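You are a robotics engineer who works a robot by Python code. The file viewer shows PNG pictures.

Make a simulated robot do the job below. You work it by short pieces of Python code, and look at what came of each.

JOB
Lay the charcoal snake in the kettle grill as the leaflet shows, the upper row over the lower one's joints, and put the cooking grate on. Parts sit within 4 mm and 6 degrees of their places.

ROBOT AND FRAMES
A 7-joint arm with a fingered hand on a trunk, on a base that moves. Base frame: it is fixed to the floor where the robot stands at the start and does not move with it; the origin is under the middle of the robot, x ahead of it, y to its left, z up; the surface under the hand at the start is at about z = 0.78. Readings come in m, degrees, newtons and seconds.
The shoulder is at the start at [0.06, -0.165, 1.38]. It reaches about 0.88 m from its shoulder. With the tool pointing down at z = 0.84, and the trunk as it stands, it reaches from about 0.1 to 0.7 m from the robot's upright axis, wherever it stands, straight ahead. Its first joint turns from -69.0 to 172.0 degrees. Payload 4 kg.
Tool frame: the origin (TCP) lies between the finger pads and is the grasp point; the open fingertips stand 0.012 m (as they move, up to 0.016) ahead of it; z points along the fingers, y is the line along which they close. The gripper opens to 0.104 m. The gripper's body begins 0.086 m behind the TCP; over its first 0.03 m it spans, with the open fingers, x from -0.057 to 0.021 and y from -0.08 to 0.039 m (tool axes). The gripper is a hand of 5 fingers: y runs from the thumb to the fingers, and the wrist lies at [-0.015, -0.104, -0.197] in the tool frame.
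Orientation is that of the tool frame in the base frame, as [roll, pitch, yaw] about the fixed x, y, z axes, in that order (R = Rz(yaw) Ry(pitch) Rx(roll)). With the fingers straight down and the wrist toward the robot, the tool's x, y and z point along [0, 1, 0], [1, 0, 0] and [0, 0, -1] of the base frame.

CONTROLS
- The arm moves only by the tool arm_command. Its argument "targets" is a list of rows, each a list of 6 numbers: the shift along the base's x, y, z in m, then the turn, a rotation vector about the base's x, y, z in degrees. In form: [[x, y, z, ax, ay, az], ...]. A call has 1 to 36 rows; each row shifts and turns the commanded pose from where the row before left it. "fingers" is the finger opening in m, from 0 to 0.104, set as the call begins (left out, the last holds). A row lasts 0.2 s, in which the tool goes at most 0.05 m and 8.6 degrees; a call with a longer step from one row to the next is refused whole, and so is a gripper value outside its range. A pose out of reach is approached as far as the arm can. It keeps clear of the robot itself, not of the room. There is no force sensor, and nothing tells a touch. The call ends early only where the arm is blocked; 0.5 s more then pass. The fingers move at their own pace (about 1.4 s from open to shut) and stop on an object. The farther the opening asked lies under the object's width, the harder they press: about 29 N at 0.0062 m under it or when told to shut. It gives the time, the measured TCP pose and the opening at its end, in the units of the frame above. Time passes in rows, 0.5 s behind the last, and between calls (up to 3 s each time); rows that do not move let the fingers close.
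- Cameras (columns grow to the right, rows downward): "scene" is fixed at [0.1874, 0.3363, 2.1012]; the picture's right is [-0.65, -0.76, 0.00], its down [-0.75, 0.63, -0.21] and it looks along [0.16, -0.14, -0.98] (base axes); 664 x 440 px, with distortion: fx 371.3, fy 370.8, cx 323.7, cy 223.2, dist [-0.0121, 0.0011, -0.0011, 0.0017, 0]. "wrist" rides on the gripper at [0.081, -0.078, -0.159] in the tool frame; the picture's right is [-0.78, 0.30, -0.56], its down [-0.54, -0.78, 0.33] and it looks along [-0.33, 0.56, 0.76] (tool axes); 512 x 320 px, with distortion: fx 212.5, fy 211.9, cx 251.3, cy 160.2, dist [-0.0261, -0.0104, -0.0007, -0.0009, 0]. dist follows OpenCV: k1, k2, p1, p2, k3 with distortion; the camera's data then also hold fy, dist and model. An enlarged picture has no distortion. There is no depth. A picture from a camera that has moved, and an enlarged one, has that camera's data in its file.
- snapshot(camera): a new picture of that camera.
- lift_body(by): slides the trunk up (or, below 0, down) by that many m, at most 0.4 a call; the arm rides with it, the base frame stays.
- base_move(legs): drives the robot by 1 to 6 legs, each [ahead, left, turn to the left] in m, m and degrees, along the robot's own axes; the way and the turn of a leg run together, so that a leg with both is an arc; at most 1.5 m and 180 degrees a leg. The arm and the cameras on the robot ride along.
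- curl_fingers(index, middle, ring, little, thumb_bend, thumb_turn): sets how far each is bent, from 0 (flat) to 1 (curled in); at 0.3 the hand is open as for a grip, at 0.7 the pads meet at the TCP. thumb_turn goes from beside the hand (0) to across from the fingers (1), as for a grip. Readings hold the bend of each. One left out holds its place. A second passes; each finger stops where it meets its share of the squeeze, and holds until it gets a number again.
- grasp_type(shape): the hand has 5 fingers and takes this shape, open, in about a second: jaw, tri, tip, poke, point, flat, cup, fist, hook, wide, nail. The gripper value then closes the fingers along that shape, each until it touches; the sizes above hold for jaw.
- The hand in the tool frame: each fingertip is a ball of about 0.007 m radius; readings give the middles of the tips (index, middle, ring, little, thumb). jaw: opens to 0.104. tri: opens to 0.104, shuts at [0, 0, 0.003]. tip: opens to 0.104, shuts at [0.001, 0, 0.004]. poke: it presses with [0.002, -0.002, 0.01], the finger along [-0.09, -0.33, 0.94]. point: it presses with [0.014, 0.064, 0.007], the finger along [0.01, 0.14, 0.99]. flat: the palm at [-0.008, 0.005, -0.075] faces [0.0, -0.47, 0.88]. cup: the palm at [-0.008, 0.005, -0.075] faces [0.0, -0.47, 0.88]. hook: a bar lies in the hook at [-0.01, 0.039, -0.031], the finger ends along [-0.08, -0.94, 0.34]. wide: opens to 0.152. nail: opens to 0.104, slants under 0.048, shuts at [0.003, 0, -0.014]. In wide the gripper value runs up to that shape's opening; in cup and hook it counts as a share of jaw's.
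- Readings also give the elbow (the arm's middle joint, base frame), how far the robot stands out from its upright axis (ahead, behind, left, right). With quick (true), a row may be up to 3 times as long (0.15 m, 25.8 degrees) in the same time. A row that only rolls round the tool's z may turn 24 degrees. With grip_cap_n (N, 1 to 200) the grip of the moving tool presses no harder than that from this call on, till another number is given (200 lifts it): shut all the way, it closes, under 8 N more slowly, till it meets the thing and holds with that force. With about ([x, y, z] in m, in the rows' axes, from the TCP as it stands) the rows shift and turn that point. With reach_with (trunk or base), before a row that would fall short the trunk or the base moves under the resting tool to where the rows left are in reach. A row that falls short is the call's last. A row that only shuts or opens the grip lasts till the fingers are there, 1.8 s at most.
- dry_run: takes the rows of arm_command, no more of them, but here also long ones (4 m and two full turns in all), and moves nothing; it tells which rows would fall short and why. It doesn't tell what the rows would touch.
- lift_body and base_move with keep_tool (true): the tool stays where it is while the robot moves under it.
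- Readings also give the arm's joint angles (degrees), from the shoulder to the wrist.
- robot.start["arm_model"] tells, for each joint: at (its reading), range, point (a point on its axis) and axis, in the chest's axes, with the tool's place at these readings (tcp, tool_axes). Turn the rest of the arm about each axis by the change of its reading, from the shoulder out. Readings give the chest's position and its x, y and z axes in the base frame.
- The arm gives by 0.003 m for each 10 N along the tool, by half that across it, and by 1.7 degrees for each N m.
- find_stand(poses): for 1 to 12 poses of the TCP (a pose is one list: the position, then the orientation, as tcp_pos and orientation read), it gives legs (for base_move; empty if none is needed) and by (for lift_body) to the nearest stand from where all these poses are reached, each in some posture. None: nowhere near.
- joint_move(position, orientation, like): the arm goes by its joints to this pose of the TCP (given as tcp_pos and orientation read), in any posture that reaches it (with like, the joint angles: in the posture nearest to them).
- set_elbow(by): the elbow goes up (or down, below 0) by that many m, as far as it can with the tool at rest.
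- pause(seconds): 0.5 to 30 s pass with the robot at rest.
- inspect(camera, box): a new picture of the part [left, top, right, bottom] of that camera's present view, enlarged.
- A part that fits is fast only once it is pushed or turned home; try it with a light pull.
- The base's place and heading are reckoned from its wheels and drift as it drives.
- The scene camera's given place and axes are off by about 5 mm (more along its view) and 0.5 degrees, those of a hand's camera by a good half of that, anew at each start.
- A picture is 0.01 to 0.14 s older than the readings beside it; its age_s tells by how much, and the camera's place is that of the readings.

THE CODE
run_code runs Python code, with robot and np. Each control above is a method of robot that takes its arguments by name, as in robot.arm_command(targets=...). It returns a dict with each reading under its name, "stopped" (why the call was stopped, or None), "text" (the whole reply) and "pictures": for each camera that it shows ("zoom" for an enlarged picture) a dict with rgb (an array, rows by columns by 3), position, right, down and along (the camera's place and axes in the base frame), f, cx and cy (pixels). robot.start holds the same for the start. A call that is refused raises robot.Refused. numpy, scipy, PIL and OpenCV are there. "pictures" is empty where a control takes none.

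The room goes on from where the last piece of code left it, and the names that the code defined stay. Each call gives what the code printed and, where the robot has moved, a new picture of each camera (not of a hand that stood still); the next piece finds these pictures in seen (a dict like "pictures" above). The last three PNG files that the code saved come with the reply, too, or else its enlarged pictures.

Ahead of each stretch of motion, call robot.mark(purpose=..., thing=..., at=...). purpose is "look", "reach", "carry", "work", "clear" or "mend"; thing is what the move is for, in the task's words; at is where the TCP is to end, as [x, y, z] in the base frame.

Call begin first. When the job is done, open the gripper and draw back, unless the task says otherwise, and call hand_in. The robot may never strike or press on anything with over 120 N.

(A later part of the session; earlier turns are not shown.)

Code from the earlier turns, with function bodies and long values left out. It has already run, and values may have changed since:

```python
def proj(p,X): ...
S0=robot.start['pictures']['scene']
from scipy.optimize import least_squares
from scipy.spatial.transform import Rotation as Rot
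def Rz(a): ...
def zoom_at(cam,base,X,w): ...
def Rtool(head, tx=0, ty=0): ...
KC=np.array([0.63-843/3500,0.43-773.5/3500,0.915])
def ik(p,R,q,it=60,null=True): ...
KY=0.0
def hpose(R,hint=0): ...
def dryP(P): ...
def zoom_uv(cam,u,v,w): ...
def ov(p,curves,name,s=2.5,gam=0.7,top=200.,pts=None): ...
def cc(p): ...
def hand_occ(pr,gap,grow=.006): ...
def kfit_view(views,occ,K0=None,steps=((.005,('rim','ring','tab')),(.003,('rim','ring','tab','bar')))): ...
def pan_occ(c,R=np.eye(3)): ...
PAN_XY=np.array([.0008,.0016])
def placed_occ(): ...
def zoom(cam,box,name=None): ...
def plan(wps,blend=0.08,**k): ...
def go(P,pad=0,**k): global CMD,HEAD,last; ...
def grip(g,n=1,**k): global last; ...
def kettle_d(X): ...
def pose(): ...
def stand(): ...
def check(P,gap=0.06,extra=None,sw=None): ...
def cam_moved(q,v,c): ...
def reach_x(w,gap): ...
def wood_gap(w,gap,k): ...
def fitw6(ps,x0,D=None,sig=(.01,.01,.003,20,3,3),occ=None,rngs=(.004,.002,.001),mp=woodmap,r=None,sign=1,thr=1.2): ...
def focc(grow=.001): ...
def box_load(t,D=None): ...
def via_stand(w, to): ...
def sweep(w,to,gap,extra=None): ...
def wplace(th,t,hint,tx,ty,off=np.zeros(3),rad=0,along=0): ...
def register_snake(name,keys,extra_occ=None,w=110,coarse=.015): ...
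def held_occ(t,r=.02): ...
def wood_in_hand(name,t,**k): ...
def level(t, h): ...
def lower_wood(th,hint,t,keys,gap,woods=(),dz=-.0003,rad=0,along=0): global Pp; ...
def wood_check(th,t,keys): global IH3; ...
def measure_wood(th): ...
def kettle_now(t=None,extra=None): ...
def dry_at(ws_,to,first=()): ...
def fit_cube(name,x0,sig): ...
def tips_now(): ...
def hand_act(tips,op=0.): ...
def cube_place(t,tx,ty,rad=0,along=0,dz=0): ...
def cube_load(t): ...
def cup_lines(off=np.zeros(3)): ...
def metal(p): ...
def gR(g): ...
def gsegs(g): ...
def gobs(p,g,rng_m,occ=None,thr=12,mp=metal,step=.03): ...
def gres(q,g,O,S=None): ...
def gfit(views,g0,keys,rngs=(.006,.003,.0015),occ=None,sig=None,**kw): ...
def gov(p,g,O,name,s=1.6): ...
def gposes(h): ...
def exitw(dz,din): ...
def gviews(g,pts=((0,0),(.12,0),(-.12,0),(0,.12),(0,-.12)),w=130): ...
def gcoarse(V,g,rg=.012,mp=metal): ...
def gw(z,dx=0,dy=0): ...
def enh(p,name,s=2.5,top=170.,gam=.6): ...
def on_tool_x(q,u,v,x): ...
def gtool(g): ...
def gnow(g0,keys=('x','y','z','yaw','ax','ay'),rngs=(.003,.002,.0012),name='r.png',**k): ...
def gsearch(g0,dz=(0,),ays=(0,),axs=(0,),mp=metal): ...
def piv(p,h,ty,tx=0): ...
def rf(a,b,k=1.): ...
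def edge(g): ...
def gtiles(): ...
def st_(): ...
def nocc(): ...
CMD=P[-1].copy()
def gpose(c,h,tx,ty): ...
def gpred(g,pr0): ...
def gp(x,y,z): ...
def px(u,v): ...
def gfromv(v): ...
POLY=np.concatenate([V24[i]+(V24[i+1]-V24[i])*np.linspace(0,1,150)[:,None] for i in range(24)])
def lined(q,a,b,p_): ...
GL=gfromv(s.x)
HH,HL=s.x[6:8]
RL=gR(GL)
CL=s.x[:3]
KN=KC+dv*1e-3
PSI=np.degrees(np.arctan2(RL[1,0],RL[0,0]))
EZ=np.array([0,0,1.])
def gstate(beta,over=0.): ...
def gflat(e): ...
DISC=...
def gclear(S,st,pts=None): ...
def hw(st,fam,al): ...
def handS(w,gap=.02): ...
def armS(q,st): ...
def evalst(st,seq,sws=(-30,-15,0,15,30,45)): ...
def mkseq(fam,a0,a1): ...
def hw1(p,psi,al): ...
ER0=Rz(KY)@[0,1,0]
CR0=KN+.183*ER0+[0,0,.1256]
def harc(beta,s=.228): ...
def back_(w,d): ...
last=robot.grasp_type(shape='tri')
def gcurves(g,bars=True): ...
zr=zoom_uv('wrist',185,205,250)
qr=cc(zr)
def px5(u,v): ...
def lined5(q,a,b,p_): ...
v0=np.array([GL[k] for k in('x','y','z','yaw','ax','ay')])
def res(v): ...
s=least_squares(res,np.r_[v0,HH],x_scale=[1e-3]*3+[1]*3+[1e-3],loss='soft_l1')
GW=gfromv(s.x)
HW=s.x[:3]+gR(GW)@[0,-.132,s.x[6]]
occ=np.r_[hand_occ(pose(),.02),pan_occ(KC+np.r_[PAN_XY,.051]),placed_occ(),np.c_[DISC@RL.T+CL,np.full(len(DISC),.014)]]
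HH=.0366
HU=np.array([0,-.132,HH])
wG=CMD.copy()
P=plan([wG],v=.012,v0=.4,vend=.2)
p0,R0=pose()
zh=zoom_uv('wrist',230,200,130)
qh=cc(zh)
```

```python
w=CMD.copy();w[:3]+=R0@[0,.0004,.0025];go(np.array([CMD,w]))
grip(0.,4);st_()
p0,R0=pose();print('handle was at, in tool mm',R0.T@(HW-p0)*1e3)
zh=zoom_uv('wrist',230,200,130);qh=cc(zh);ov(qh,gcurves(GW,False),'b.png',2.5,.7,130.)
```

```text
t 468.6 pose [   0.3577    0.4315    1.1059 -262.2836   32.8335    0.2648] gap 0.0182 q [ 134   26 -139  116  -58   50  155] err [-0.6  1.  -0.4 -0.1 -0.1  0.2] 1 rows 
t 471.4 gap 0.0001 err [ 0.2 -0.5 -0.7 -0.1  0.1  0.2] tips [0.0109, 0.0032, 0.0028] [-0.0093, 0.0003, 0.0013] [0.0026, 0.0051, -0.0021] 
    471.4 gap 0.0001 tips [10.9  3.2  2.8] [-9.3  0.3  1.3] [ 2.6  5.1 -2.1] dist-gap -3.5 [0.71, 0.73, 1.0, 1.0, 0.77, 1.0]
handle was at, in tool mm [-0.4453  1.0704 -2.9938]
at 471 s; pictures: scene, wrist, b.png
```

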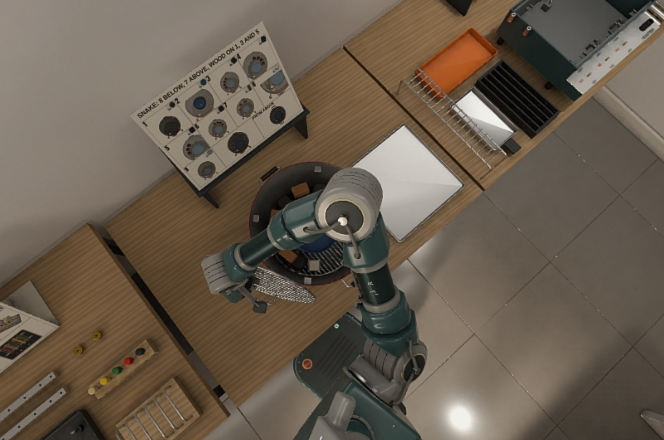

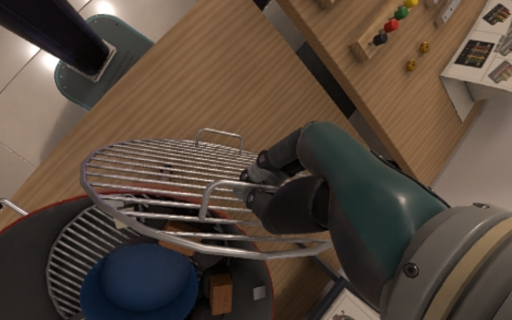

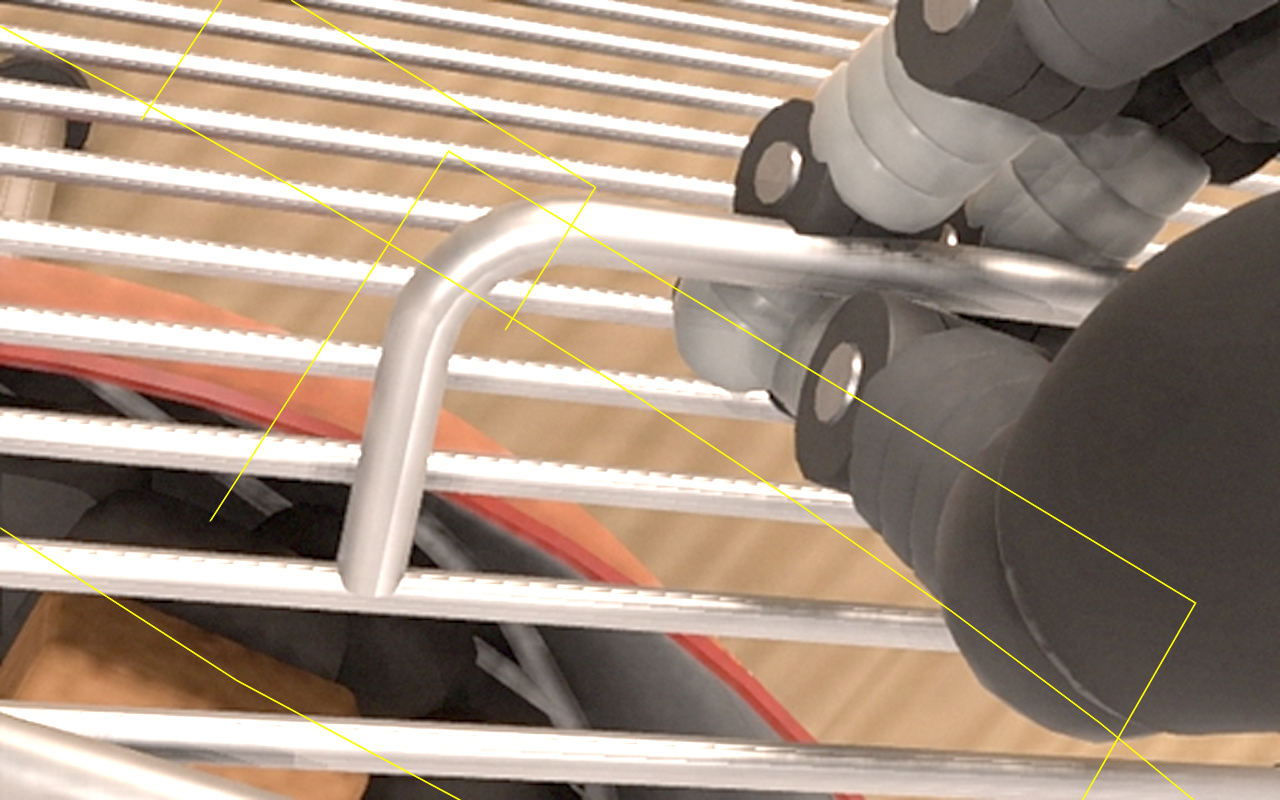

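```python
zr=zoom_uv('wrist',205,195,290);qr=cc(zr);enh(zr,'a.png',2.5,130.,.7)
z1=zoom('scene',[205,225,335,320]);enh(z1,'c.png',2,170.,.7)
```

```text
at 471 s; pictures: a.png, c.png
```

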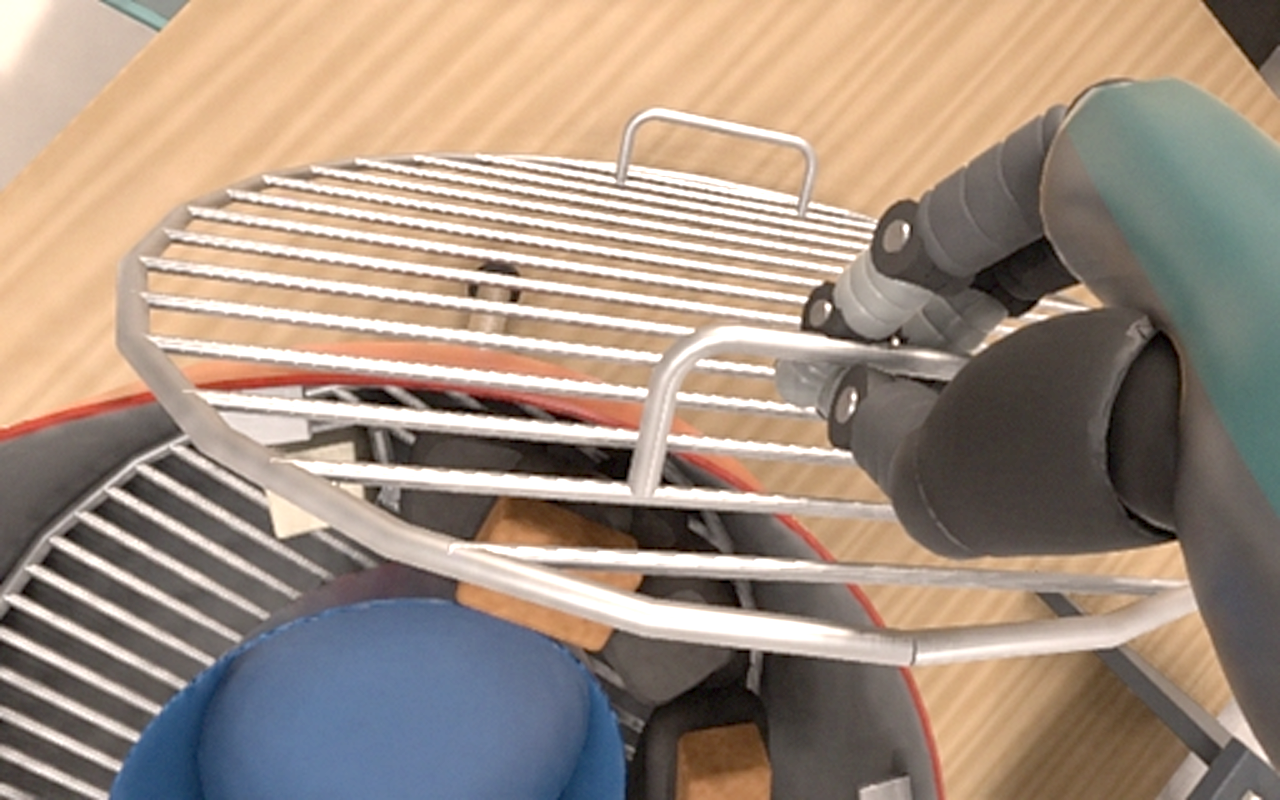

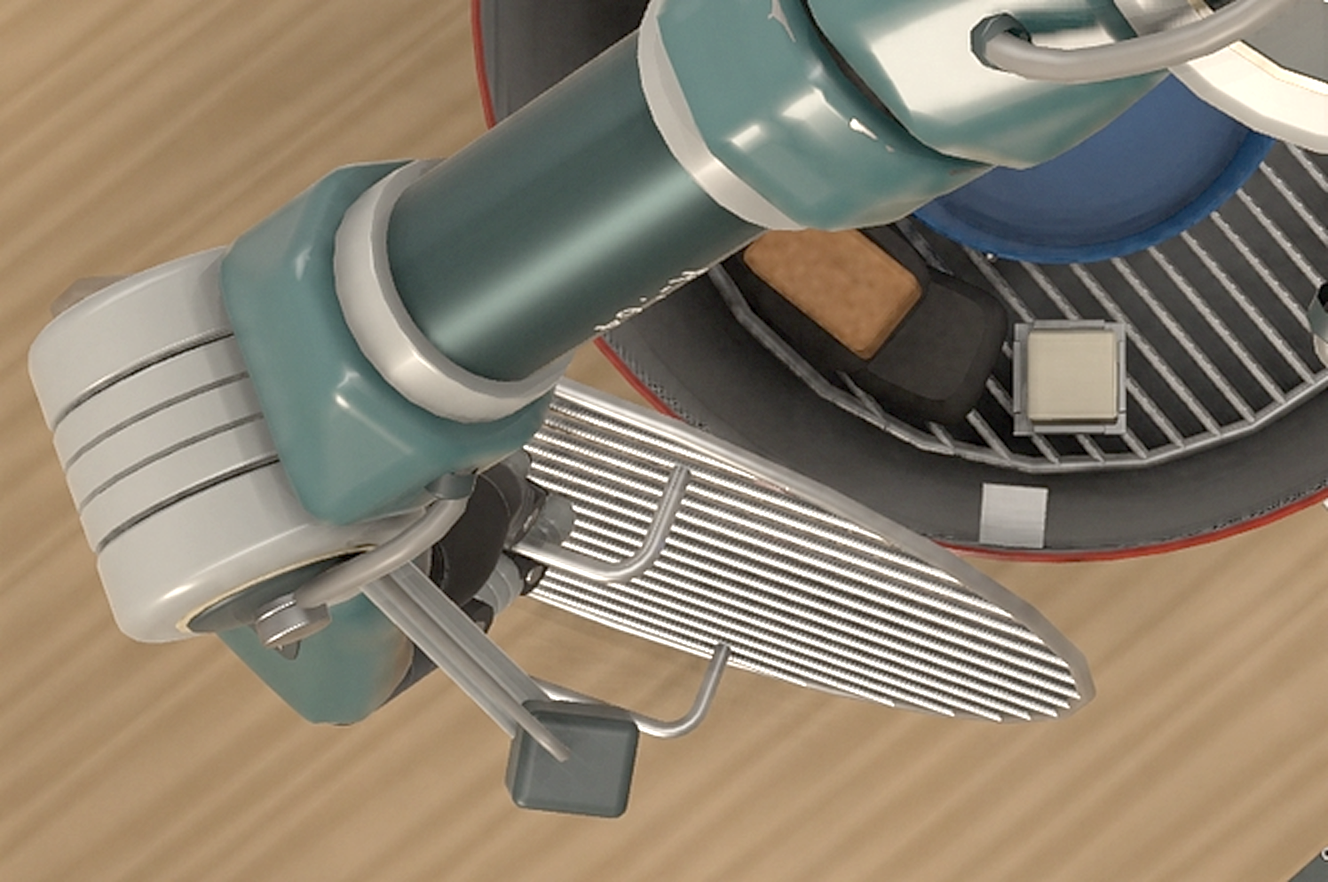

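```python
qs=cc(z1)
def gfromR(c,R):
    s=least_squares(lambda v:Rot.from_matrix(gR(dict(yaw=v[0],ax=v[1],ay=v[2]))@R.T).as_rotvec(),[0,np.degrees(np.arctan2(-R[1,2],R[2,2])),0]);return gfromv(np.r_[c,s.x])
def pnp(pts,lines,ringpts,c0,R0_,show=True):
    # pts: (q,scale,model point,pixel); lines: (q,scale,a,b,pixel); ringpts: (q,scale,pixel)
    P_=lambda s,p:np.array([(p[0]+.5)/s-.5,(p[1]+.5)/s-.5])
    def res(v):
        R=Rot.from_rotvec(v[3:],degrees=True).as_matrix()@R0_;c=v[:3];o=[]
        for q,s,X,p in pts: o+=list(proj(q,R@np.array(X)+c)[0]-P_(s,p))
        for q,s,a,b,p in lines:
            u=proj(q,np.array([a,b])@R.T+c);t=u[1]-u[0];t/=np.linalg.norm(t);d=P_(s,p)-u[0];o.append(d[0]*t[1]-d[1]*t[0])
        for q,s,p in ringpts: o.append(np.linalg.norm(proj(q,POLY@R.T+c)-P_(s,p),axis=1).min())
        return np.array(o)
    s=least_squares(res,np.r_[c0,0,0,0],x_scale=[1e-3]*3+[1]*3,loss='soft_l1')
    if show: print('res',np.round(s.fun,1))
    return s.x[:3],Rot.from_rotvec(s.x[3:],degrees=True).as_matrix()@R0_
def gdesc(c,R):
    p0,R0=pose();h=c+R@HU
    print('centre',np.round(c,4),'bar axis',np.round(R[:,0],3),'yaw',round(np.degrees(np.arctan2(R[1,0],R[0,0])),1),'slope',round(np.degrees(np.arccos(R[2,2])),1))
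    print('handle',np.round(h,4),'in tool mm',np.round(R0.T@(h-p0)*1e3,1),'axis in tool',np.round(R0.T@R[:,0],3))
    X=np.r_[DISC,POLY[::10]]@R.T+c;d=kettle_d(X+KC-KN)-.0025;print('to kettle mm',round(d.min()*1e3,1),'at',np.round(np.r_[DISC,POLY[::10]][d.argmin()],3),'lowest z',round(X[:,2].min(),4))
UT=((.04,-.132,HH),(-.04,-.132,HH));LT=((.04,.132,HH),(-.04,.132,HH))
pts=[(qr,2.5,(-HL,-.132,.002),(641,492)),(qr,2.5,(-HL,.132,.002),(621,180)),(qr,2.5,(HL,.132,.002),(802,215)),(qr,2.5,(0,-.173,0),(912,648)),(qs,2,(-HL,-.132,.002),(682,468)),(qs,2,(-HL,.132,.002),(723,647))]
lines=[(qr,2.5,*UT,(770,341)),(qr,2.5,*UT,(940,364)),(qr,2.5,*LT,(680,118)),(qr,2.5,*LT,(780,139)),(qs,2,*UT,(540,552)),(qs,2,*UT,(595,571)),(qs,2,*LT,(650,727))]
rp=[(qr,2.5,p) for p in [(130,300),(165,380),(300,488),(520,585),(760,632),(1020,642),(155,238),(290,177)]]+[(qs,2,p) for p in [(1086,690),(1040,625),(900,550),(700,443),(580,390)]]
c1,R1=pnp(pts,lines,rp,np.array([.35,.43,.98]),Rz(30)@Rot.from_euler('x',-75,degrees=True).as_matrix());gdesc(c1,R1)
ov(qr,gcurves(gfromR(c1,R1)),'a.png',2.5,.7,130.)
print(last['fingertips'])
```

```text
res [ 0.4  0.2  0.1 -0.3 -0.5 -1.5 -3.2  1.3 -0.4  2.1  1.5 -0.2 -3.1 -2.5  0.2  0.5  0.6  0.6 -0.8  1.8  0.2  0.6  1.1  1.   0.5  2.1  0.6  0.1  1.1  4.5  1.3
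  4.5]
centre [0.3634 0.4355 0.9775] bar axis [0.854 0.52  0.016] yaw 31.3 slope 79.8
handle [0.355  0.4453 1.1138] in tool mm [  1.3   8.4 -15.4] axis in tool [-0.916  0.325 -0.235]
to kettle mm 7.5 at [-0.085 -0.068  0.   ] lowest z 0.8072
[[0.0109, 0.0032, 0.0028], [-0.0093, 0.0003, 0.0013], [-0.024, -0.004, -0.0661], [-0.0377, -0.0063, -0.0703], [0.0026, 0.0051, -0.0021]]
at 471 s; pictures: a.png
```

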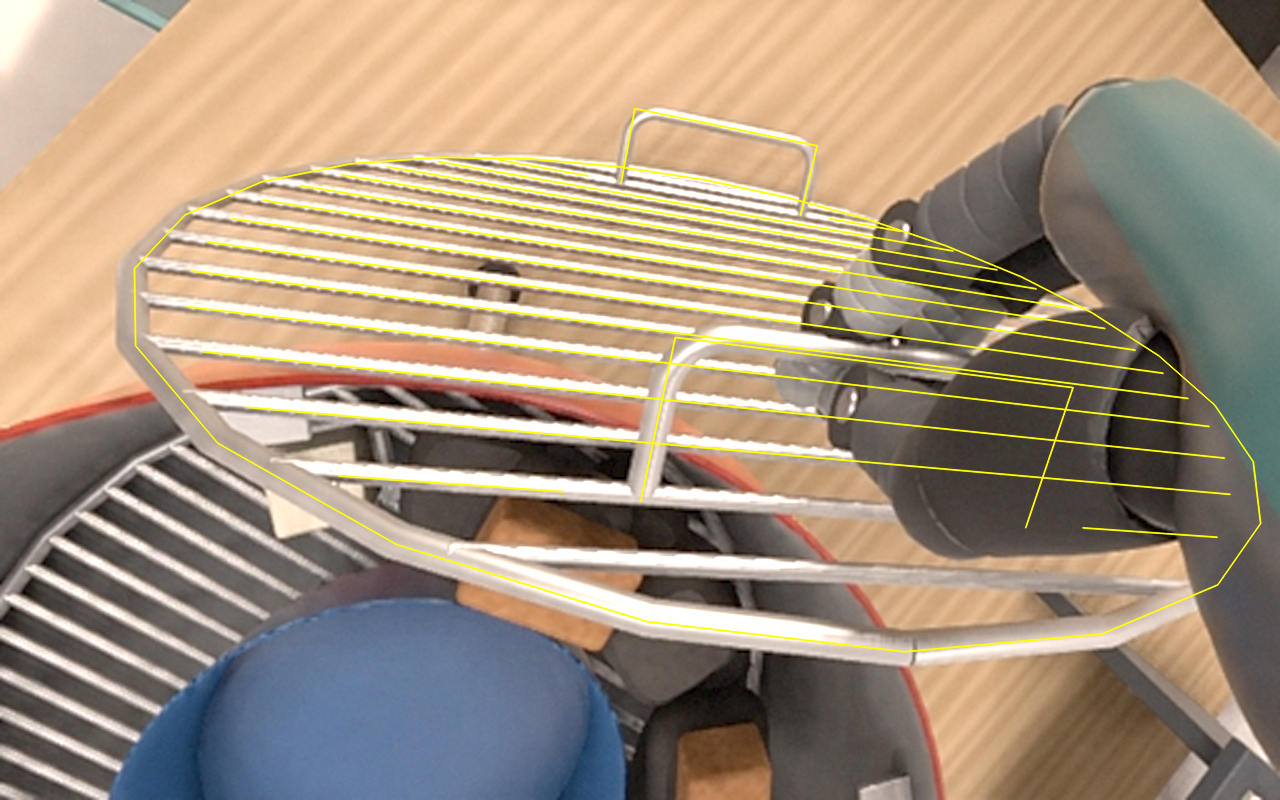

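```python
BT=np.array([.001,.005,-.013])
hcur=c1+R1@HU
wa=hw1(hcur+[-.006,.010,.05],PSI-1,30);wb=hw1([.349,.447,1.275],0,17)
P=plan([wa,wb],blend=.03,v=.022,w=2.5,acc=.25,v0=.2,vend=.15);print(len(P),dryP(P))
robot.mark(purpose='carry',thing='cooking grate',at=[float(KN[0]),float(KN[1]-.132),1.05])
if dryP(P)=='ok':
    go(P);st_()
    zr=zoom_uv('wrist',205,205,330);qr=cc(zr);enh(zr,'a.png',2.5,130.,.7)
```

```text
13 ok
t 474.9 pose [   0.35      0.4378    1.2641 -269.8364   17.1087   -0.0877] gap 0.0001 q [ 147   40 -128  113  -42   63  153] err [ 0.  -0.6  0.1  0.2  0.1 -0.1] 12 rows 
    474.9 gap 0.0001 tips [9.6 3.5 3.1] [-11.   -0.7   0.5] [ 0.7  6.3 -2.3] dist-gap -5.0 [0.71, 0.73, 1.0, 1.0, 0.78, 1.0]
at 475 s; pictures: scene, wrist, a.png
```

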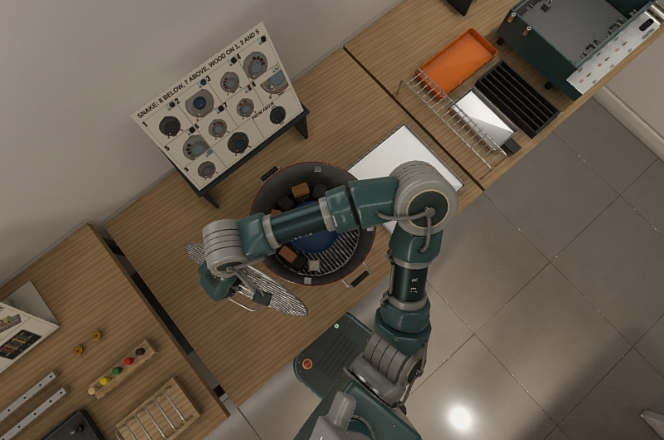

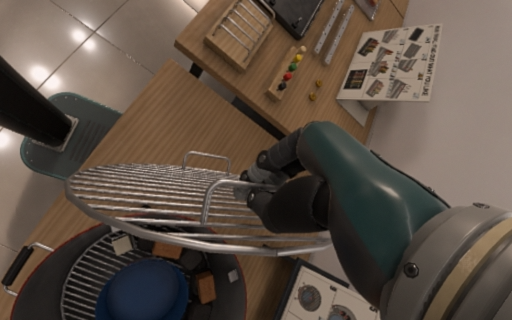

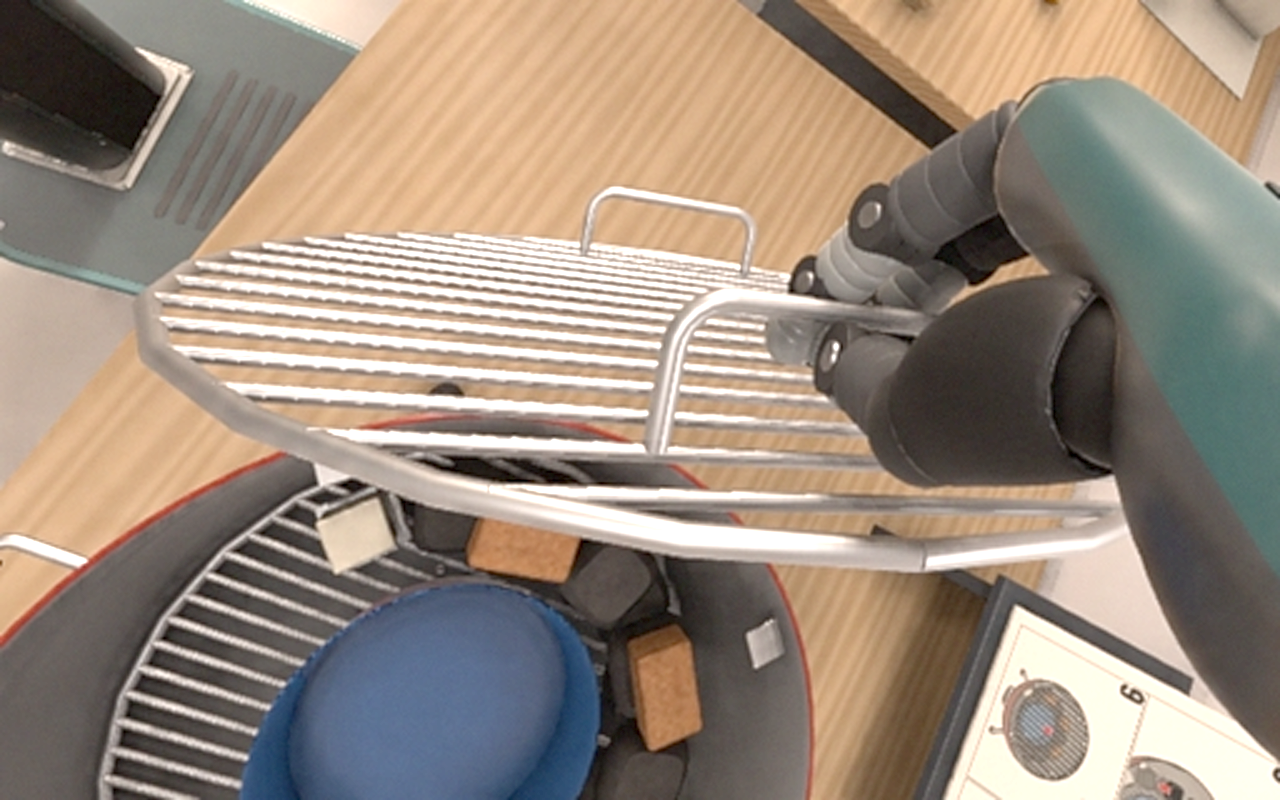

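```python
pts=[(qr,2.5,(-HL,-.132,.002),(656,448)),(qr,2.5,(-HL,.132,.002),(585,252)),(qr,2.5,(HL,.132,.002),(744,274)),(qr,2.5,(0,-.173,0),(924,555))]
lines=[(qr,2.5,*UT,(770,304)),(qr,2.5,*UT,(900,320)),(qr,2.5,*LT,(640,195)),(qr,2.5,*LT,(720,210)),(qr,2.5,(-HL,-.132,0),(-HL,-.132,HH),(674,360))]
rp=[(qr,2.5,p) for p in [(148,320),(195,383),(300,443),(520,507),(800,546),(1000,548),(170,280),(250,252)]]
p0,R0=pose();hh=p0+R0@[.0013,.0084,-.0154];Rg=Rz(23)@Rot.from_euler('x',-79,degrees=True).as_matrix()
c2,R2=pnp(pts,lines,rp,hh-Rg@HU,Rg);gdesc(c2,R2)
ov(qr,gcurves(gfromR(c2,R2)),'a.png',2.5,.7,130.)
z1=zoom('scene',[180,225,320,330]);ov(cc(z1),gcurves(gfromR(c2,R2),False),'c.png',2,.7,170.);print(last['text'])
```

```text
res [ 0.8  0.2 -0.1 -0.   0.1 -0.1 -0.6  0.1  0.   0.1 -0.3  0.3  0.1  0.5  0.4  1.   0.3  0.4  0.2  0.8  0.4]
centre [0.3581 0.4501 1.1442] bar axis [0.917 0.394 0.065] yaw 23.2 slope 76.9
handle [0.3476 0.4519 1.2807] in tool mm [  2.3   8.6 -20. ] axis in tool [-0.918  0.355 -0.176]
to kettle mm 66.5 at [-0.068  0.085  0.   ] lowest z 0.976
clock: 474.9
tcp_pos: [0.3483, 0.4342, 1.2639]
orientation: [-163.0, 0.1, 179.9]
finger_gap: 0.0001
shape: tri
bend: [0.71, 0.73, 1.0, 1.0, 0.78, 1.0]
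fingertips: [[0.0096, 0.0035, 0.0031], [-0.011, -0.0007, 0.0005], [-0.024, -0.004, -0.0661], [-0.0377, -0.0063, -0.0703], [0.0007, 0.0063, -0.0023]]
joint angles: [147.0, 40.5, -128.0, 112.7, -41.9, 62.9, 152.8]
elbow: [0.2133, 0.1145, 1.5217]
joints allow a turn about the tool's z of: [20.0, -340.0]
trunk travel left (down, up): [-0.798, 0.112]
robot x, y, heading: [-0.0724, 0.4347, 11.2]
stands out: [0.482, 0.24, 0.24, 0.455]
chest position: [-0.0679, 0.4348, 1.3041]
chest axes: [[0.981, 0.1938, -0.0027], [-0.1938, 0.981, 0.0025], [0.0031, -0.002, 1.0]]
at 475 s; pictures: a.png, c.png
```

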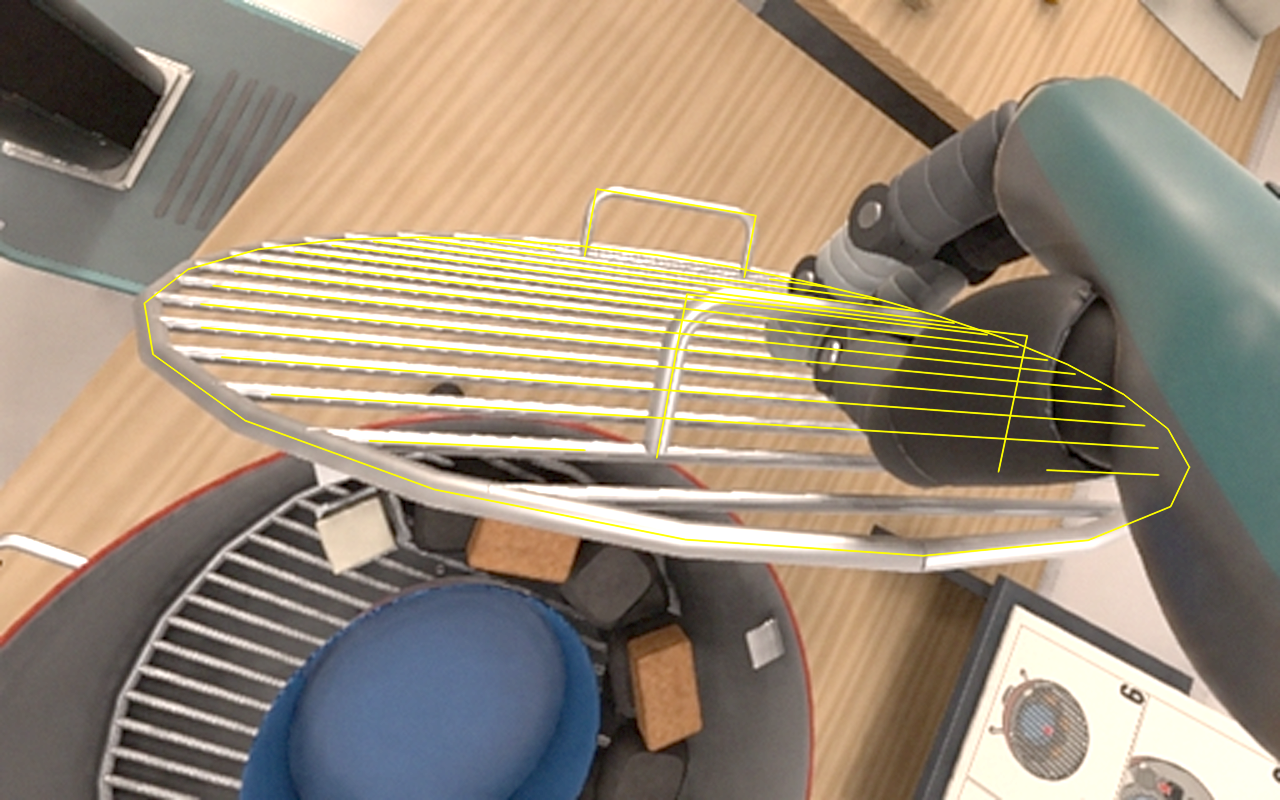

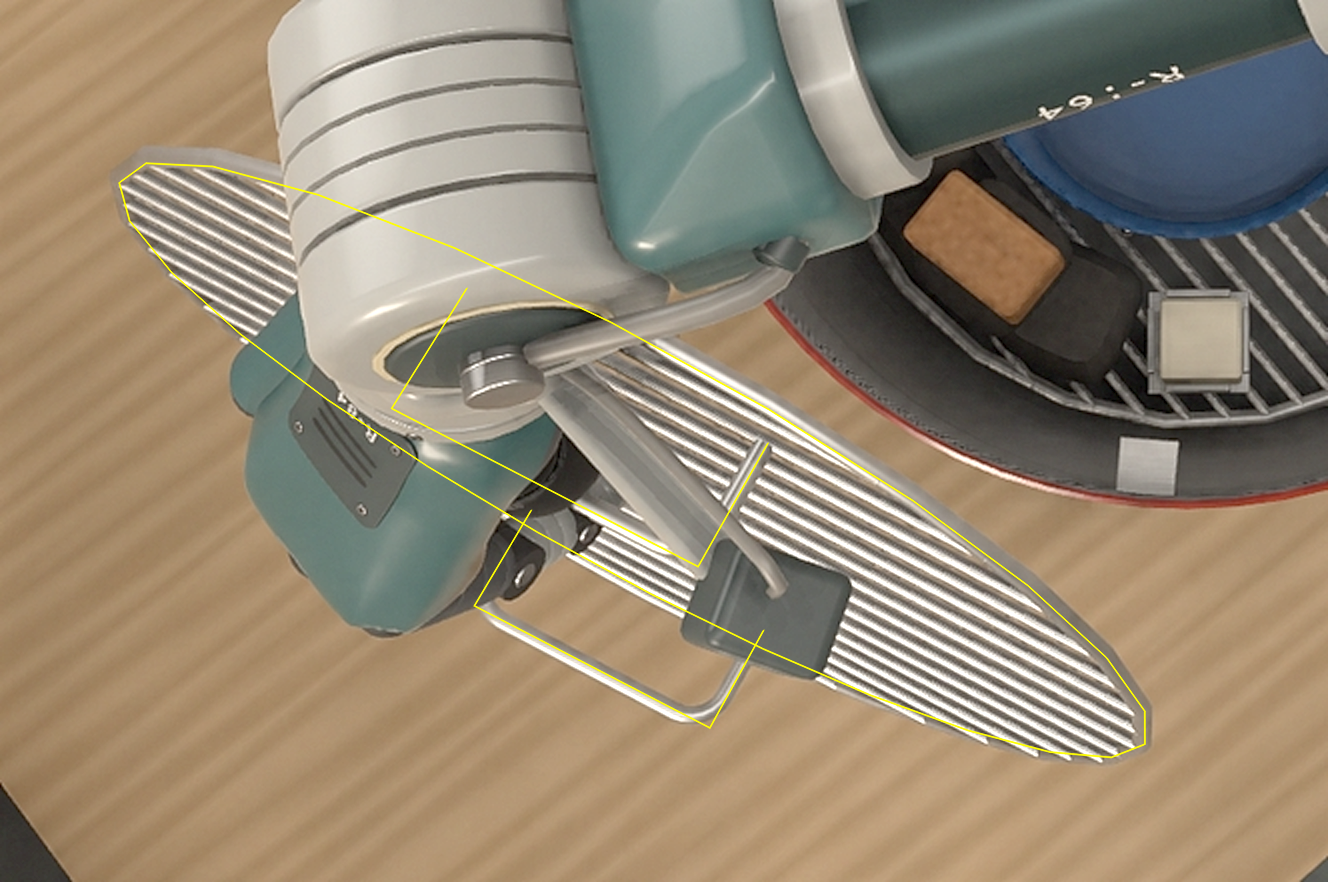

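```python
p0,R0=pose();BT=R0.T@(c2+R2@HU-p0);BT[2]+=.0015;BAX=R0.T@R2[:,0]
EX0=Rz(KY)@[1,0,0]
a_=np.cross(R2[:,0]*[1,1,0]/np.linalg.norm(R2[:2,0]),EX0);Rt=Rz(np.degrees(np.arcsin(a_[2])))@R0
b_=np.cross(Rt@BAX,EX0);RA=Rot.from_rotvec(b_).as_matrix()@Rt;print(hpose(RA,-293),RA@BAX)
def hw2(p,phi,psi=0.):
    R=Rz(psi)@Rot.from_rotvec(EX0*phi,degrees=True).as_matrix()@RA;return np.r_[np.array(p)-R@BT,hpose(R,-293)]
SH_=.272
wb=hw2(harc(77,SH_)+[0,.016,.002],0)
P=plan([wb],v=.014,w=3.5,acc=.2,v0=.2,vend=.12);print(len(P),wb,dryP(P))
arc=[hw2(harc(b,SH_),17*(77-b)/77) for b in (77,60,45,30,15,0)]+[hw2(KN+[0,-.132,.1075+HH],17)]
print(dryP(np.array([CMD,wb]+arc)))
q=np.array(last['joint angles']);st=stand();Rb_=Rz(st[2])
for w in [wb]+arc:
    q,e=ik(Rb_.T@(w[:3]-[st[0],st[1],st[3]]),Rb_.T@Rtool(*w[3:]),q,15);print(np.round(w,3),np.round(q).astype(int),round(e,4))
```

```text
[-292.9374   18.5796    3.3602] [1.     0.0032 0.    ]
13 [   0.3862    0.37      1.3038 -292.9374   18.5796    3.3602] ok
ok
[   0.386    0.37     1.304 -292.937   18.58     3.36 ] [ 146   50 -126  104  -48   76  168] 0.0
[   0.386    0.354    1.302 -292.937   18.58     3.36 ] [ 143   54 -121  104  -51   79  168] 0.0
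[   0.386    0.276    1.282 -292.69    15.116    4.827] [ 138   69 -115  105  -57   86  162] 0.0
[   0.387    0.215    1.246 -292.398   12.047    6.107] [ 130   80 -108  104  -60   90  153] 0.0
[   0.387    0.165    1.195 -292.036    8.964    7.369] [ 120   88 -104  102  -62   88  143] 0.0
[   0.387    0.129    1.132 -291.605    5.864    8.61 ] [ 109   93 -104   99  -61   82  131] 0.0
[   0.387    0.111    1.063 -291.105    2.743    9.826] [  98   93 -105   94  -56   73  119] 0.0
[   0.387    0.068    1.044 -291.105    2.743    9.826] [  91   93 -102   87  -53   74  110] 0.0
at 475 s; pictures: scene, wrist
```

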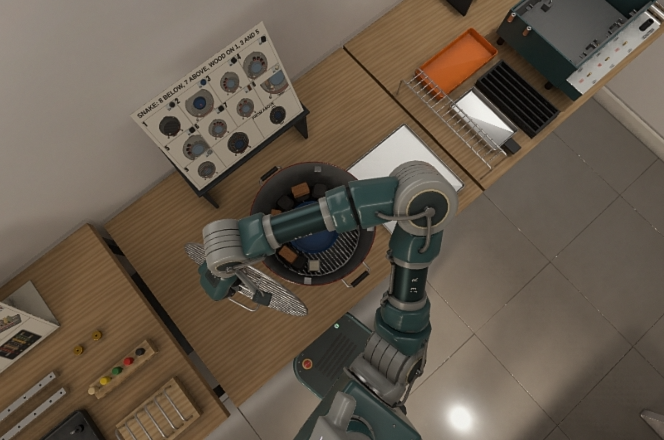

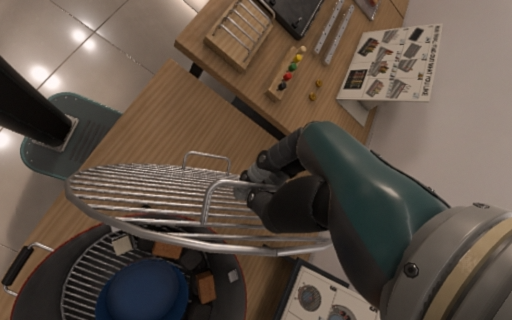

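```python
import inspect as _i
print(CR0,ER0,EX0,HU,RA)
a=robot.snapshot(camera='scene')['pictures']['scene'];b=robot.snapshot(camera='wrist')['pictures']['wrist']
enh(a,'a.png',2,220,.8);enh(b,'b.png',2,200,.7)
```

```text
[0.3903 0.392  1.0432] [-0.0032  1.      0.    ] [1.     0.0032 0.    ] [ 0.     -0.132   0.0366] [[-0.9193  0.3522 -0.1753]
 [ 0.3891  0.8802 -0.2718]
 [ 0.0586 -0.3181 -0.9463]]
at 475 s; pictures: a.png, b.png
```

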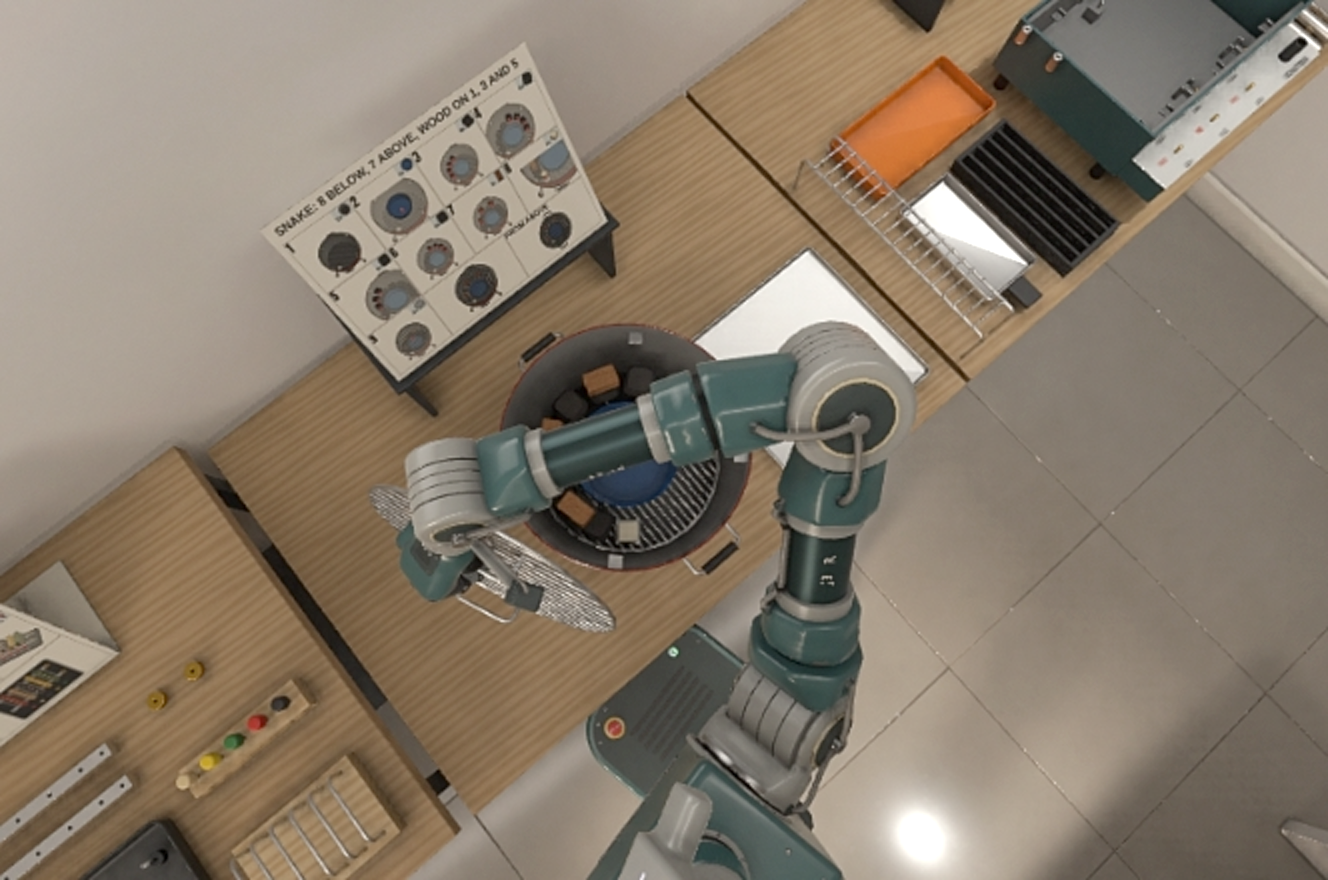

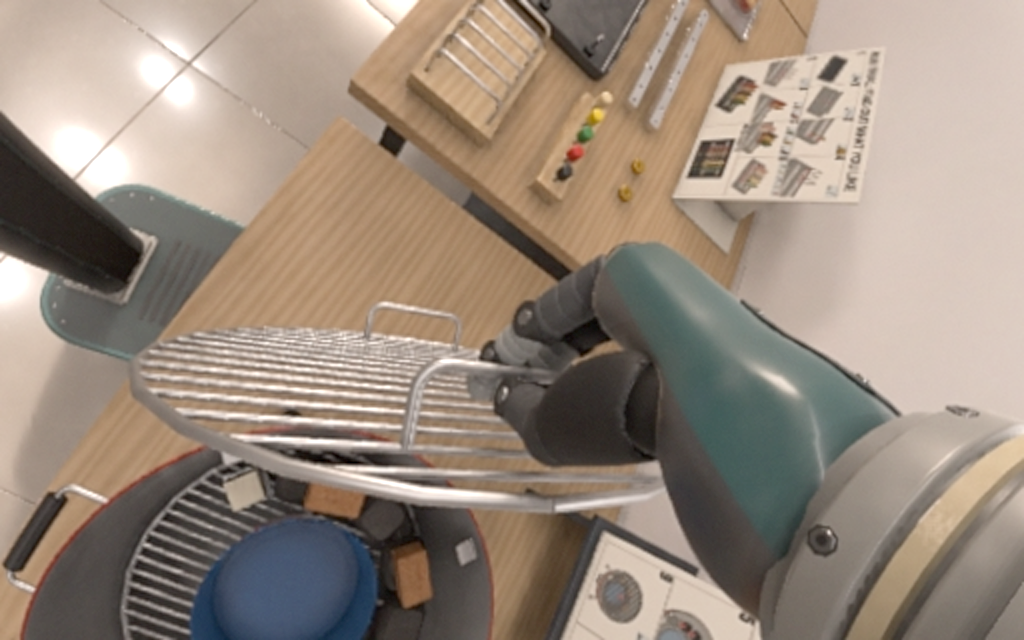

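```python
print(dryP(P))
robot.mark(purpose="carry",thing="cooking grate",at=[0.387,0.068,1.045])
go(P,pad=1);st_()
```

```text
ok
t 477.7 pose [   0.3867    0.3693    1.3035 -292.8039   18.3978    3.3518] gap 0.0001 q [ 150   48 -130  105  -46   74  167] err [ 0.5 -0.6 -0.3  0.1 -0.2 -0. ] 13 rows 
    477.7 gap 0.0001 tips [9.6 3.5 3.1] [-11.   -0.7   0.5] [ 0.7  6.3 -2.3] dist-gap -5.0 [0.71, 0.73, 1.0, 1.0, 0.77, 1.0]
at 478 s; pictures: scene, wrist
```

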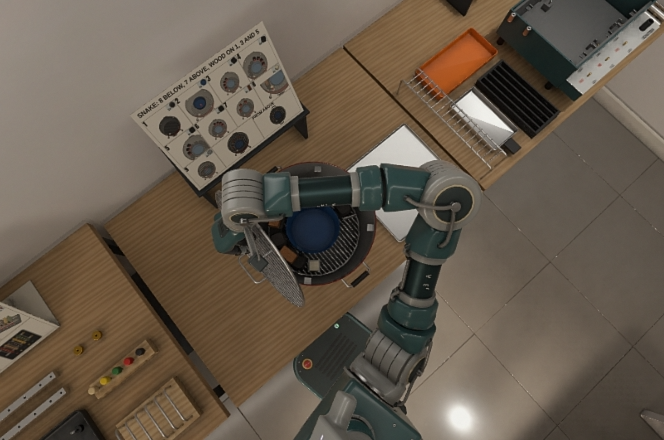

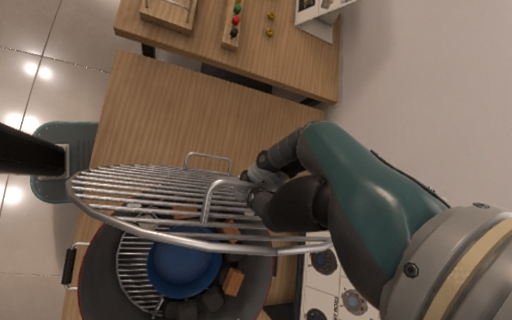

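```python
def gpred(beta):
    p0,R0=pose();h=p0+R0@BT;ax=R0@BAX;ax=ax/np.linalg.norm(ax)
    if ax[0]<0: ax=-ax
    z=np.array([0,0,1.]);n0=z-ax*(z@ax);n0/=np.linalg.norm(n0);y0=np.cross(n0,ax)
    b=np.radians(beta);ey=y0*np.cos(b)-n0*np.sin(b);n=y0*np.sin(b)+n0*np.cos(b);R=np.c_[ax,ey,n];return h-R@HU,R
c1,R1=gpred(77);gdesc(c1,R1)
g1=gfromR(c1,R1)
zs=zoom_at('scene',S0,c1,190);zw=zoom('wrist',[50,110,350,298])
RIM=KN+np.array([[.183*np.cos(a),.183*np.sin(a),.1256] for a in np.radians(np.arange(0,360,5))])
ov(cc(zs),gcurves(g1,False)+[RIM],'a.png',2,.8,200)
ov(cc(zw),gcurves(g1,False)+[RIM],'b.png',2.5,.8,220)
```

```text
centre [0.391  0.3768 1.1816] bar axis [1.    0.005 0.001] yaw 0.3 slope 77.0
handle [0.3908 0.3828 1.3184] in tool mm [  2.3   8.6 -18.5] axis in tool [-0.918  0.355 -0.176]
to kettle mm 10.8 at [-0.     0.136  0.   ] lowest z 1.013
at 478 s; pictures: a.png, b.png
```

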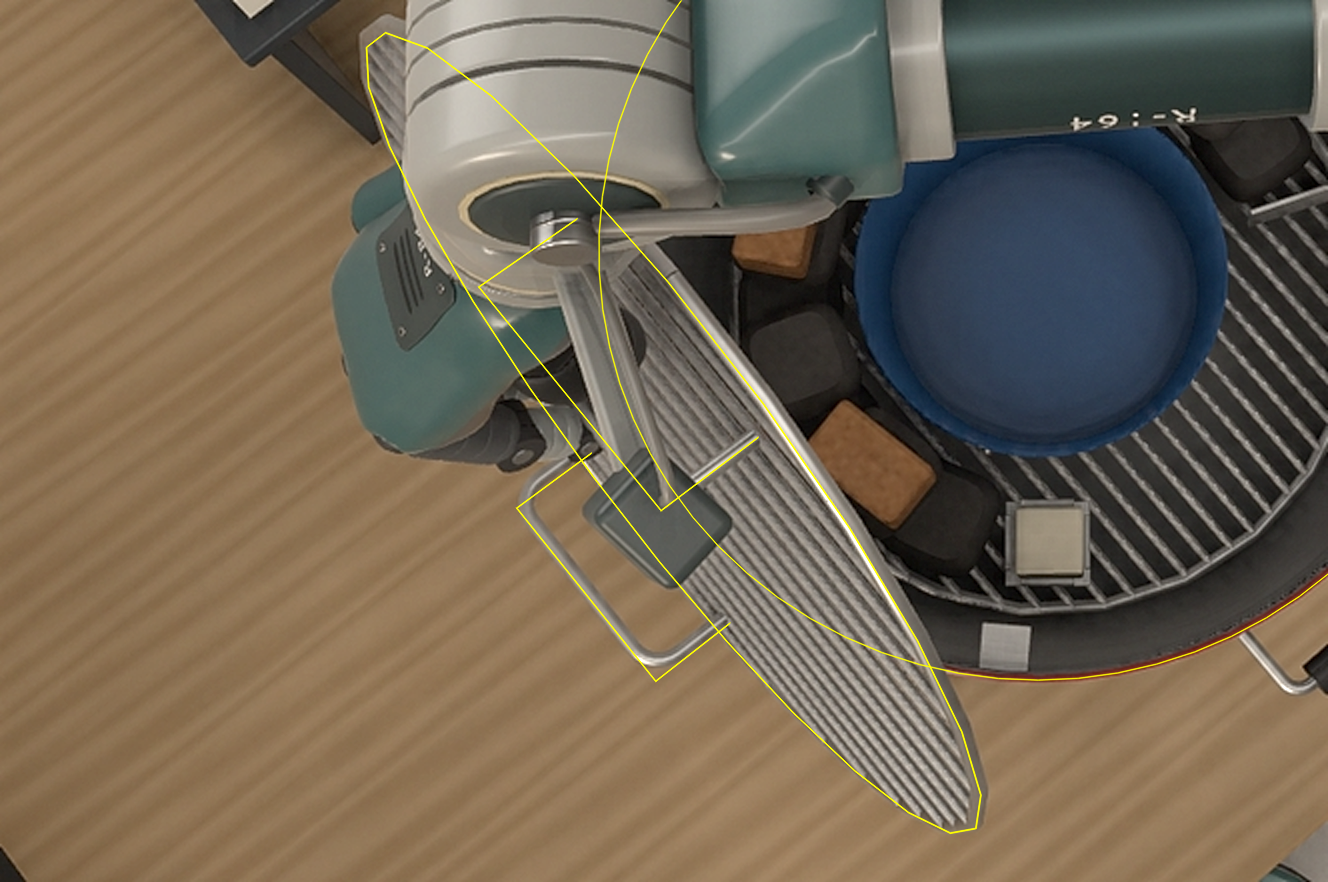

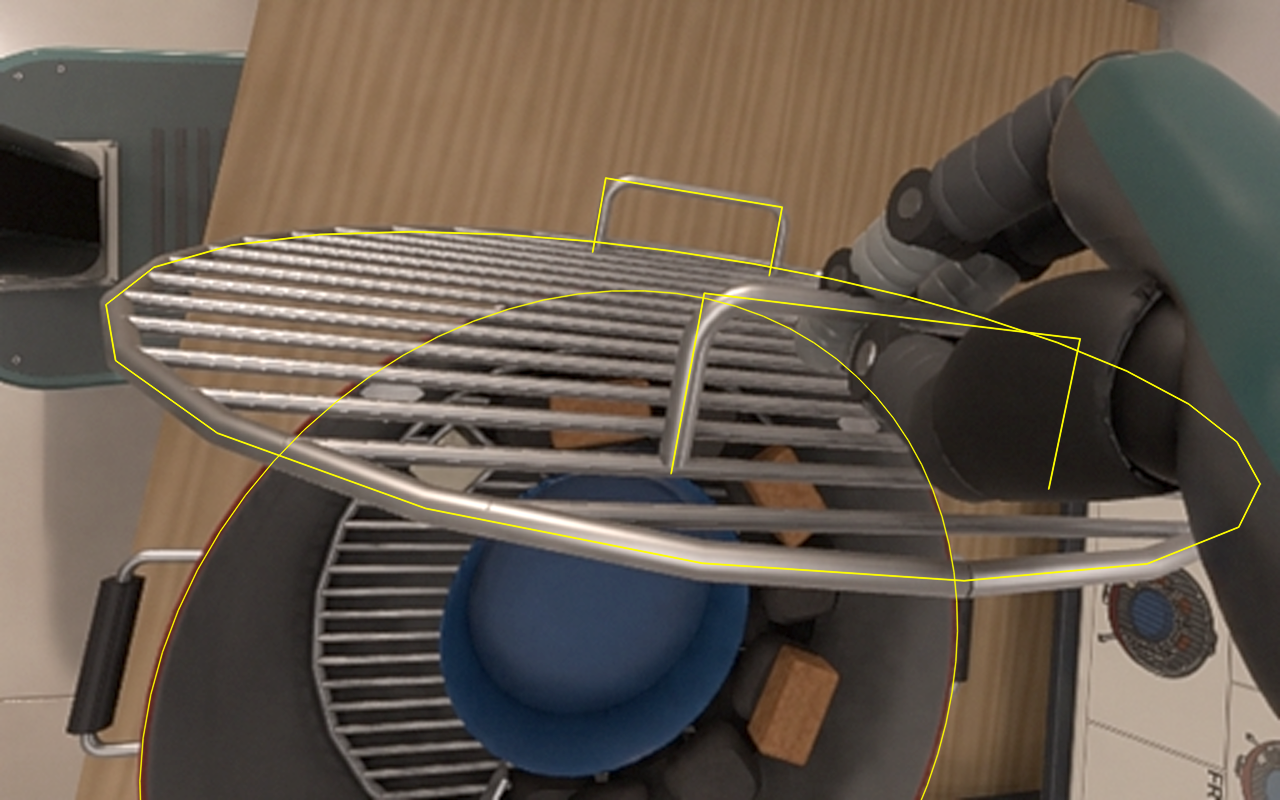

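```python
def arcw(b): return hw2(harc(b,SH_),17*(77-b)/77)
bs=[77,70,63,56,49,42,35,28,21,14,7,2]
for b in bs:
    w=arcw(b);bb=np.radians(b);ey=ER0*np.cos(bb)-EZ*np.sin(bb);n=ER0*np.sin(bb)+EZ*np.cos(bb);R=np.c_[EX0,ey,n];c=harc(b,SH_)-R@HU
    S=handS(w,.0)
    print(b,np.round(w,4),'hand-kettle',round((kettle_d(S[:,:3])-S[:,3]).min()*1e3),'hand-grate',round(gclear(S,(c,R),DISC)*1e3,1))
P=plan([arcw(b) for b in bs[:6]],blend=.02,v=.024,w=4,acc=.4)
print(len(P),dryP(P))
Pall=plan([arcw(b) for b in bs],blend=.02,v=.024,w=4,acc=.4);print(len(Pall),dryP(Pall))
```

```text
77 [   0.3862    0.354     1.3018 -292.9374   18.5796    3.3602] hand-kettle 246 hand-grate -0.7
70 [   0.3863    0.3212    1.2964 -292.8463   17.1549    3.966 ] hand-kettle 247 hand-grate 1.4
63 [   0.3864    0.2893    1.287  -292.7401   15.728     4.5692] hand-kettle 248 hand-grate 3.5
56 [   0.3865    0.2588    1.2738 -292.6188   14.2988    5.1697] hand-kettle 249 hand-grate 4.3
49 [   0.3866    0.2301    1.2569 -292.4824   12.8669    5.7669] hand-kettle 250 hand-grate 3.3
42 [   0.3867    0.2037    1.2366 -292.3308   11.432     6.3605] hand-kettle 245 hand-grate 2.7
35 [   0.3868    0.1798    1.2131 -292.1641    9.9938    6.9502] hand-kettle 213 hand-grate 2.7
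28 [   0.3868    0.159     1.1869 -291.9823    8.5519    7.5356] hand-kettle 179 hand-grate 3.4
21 [   0.3869    0.1416    1.1584 -291.7854    7.1062    8.1162] hand-kettle 146 hand-grate 4.7
14 [   0.3869    0.1277    1.1278 -291.5735    5.6563    8.6917] hand-kettle 115 hand-grate 4.3
7 [   0.387     0.1176    1.0957 -291.3466    4.202     9.2617] hand-kettle 87 hand-grate 4.1
2 [   0.387     0.1128    1.0722 -291.1753    3.1604    9.6652] hand-kettle 68 hand-grate 4.3
11 ok
19 ok
at 478 s; pictures: scene, wrist
```

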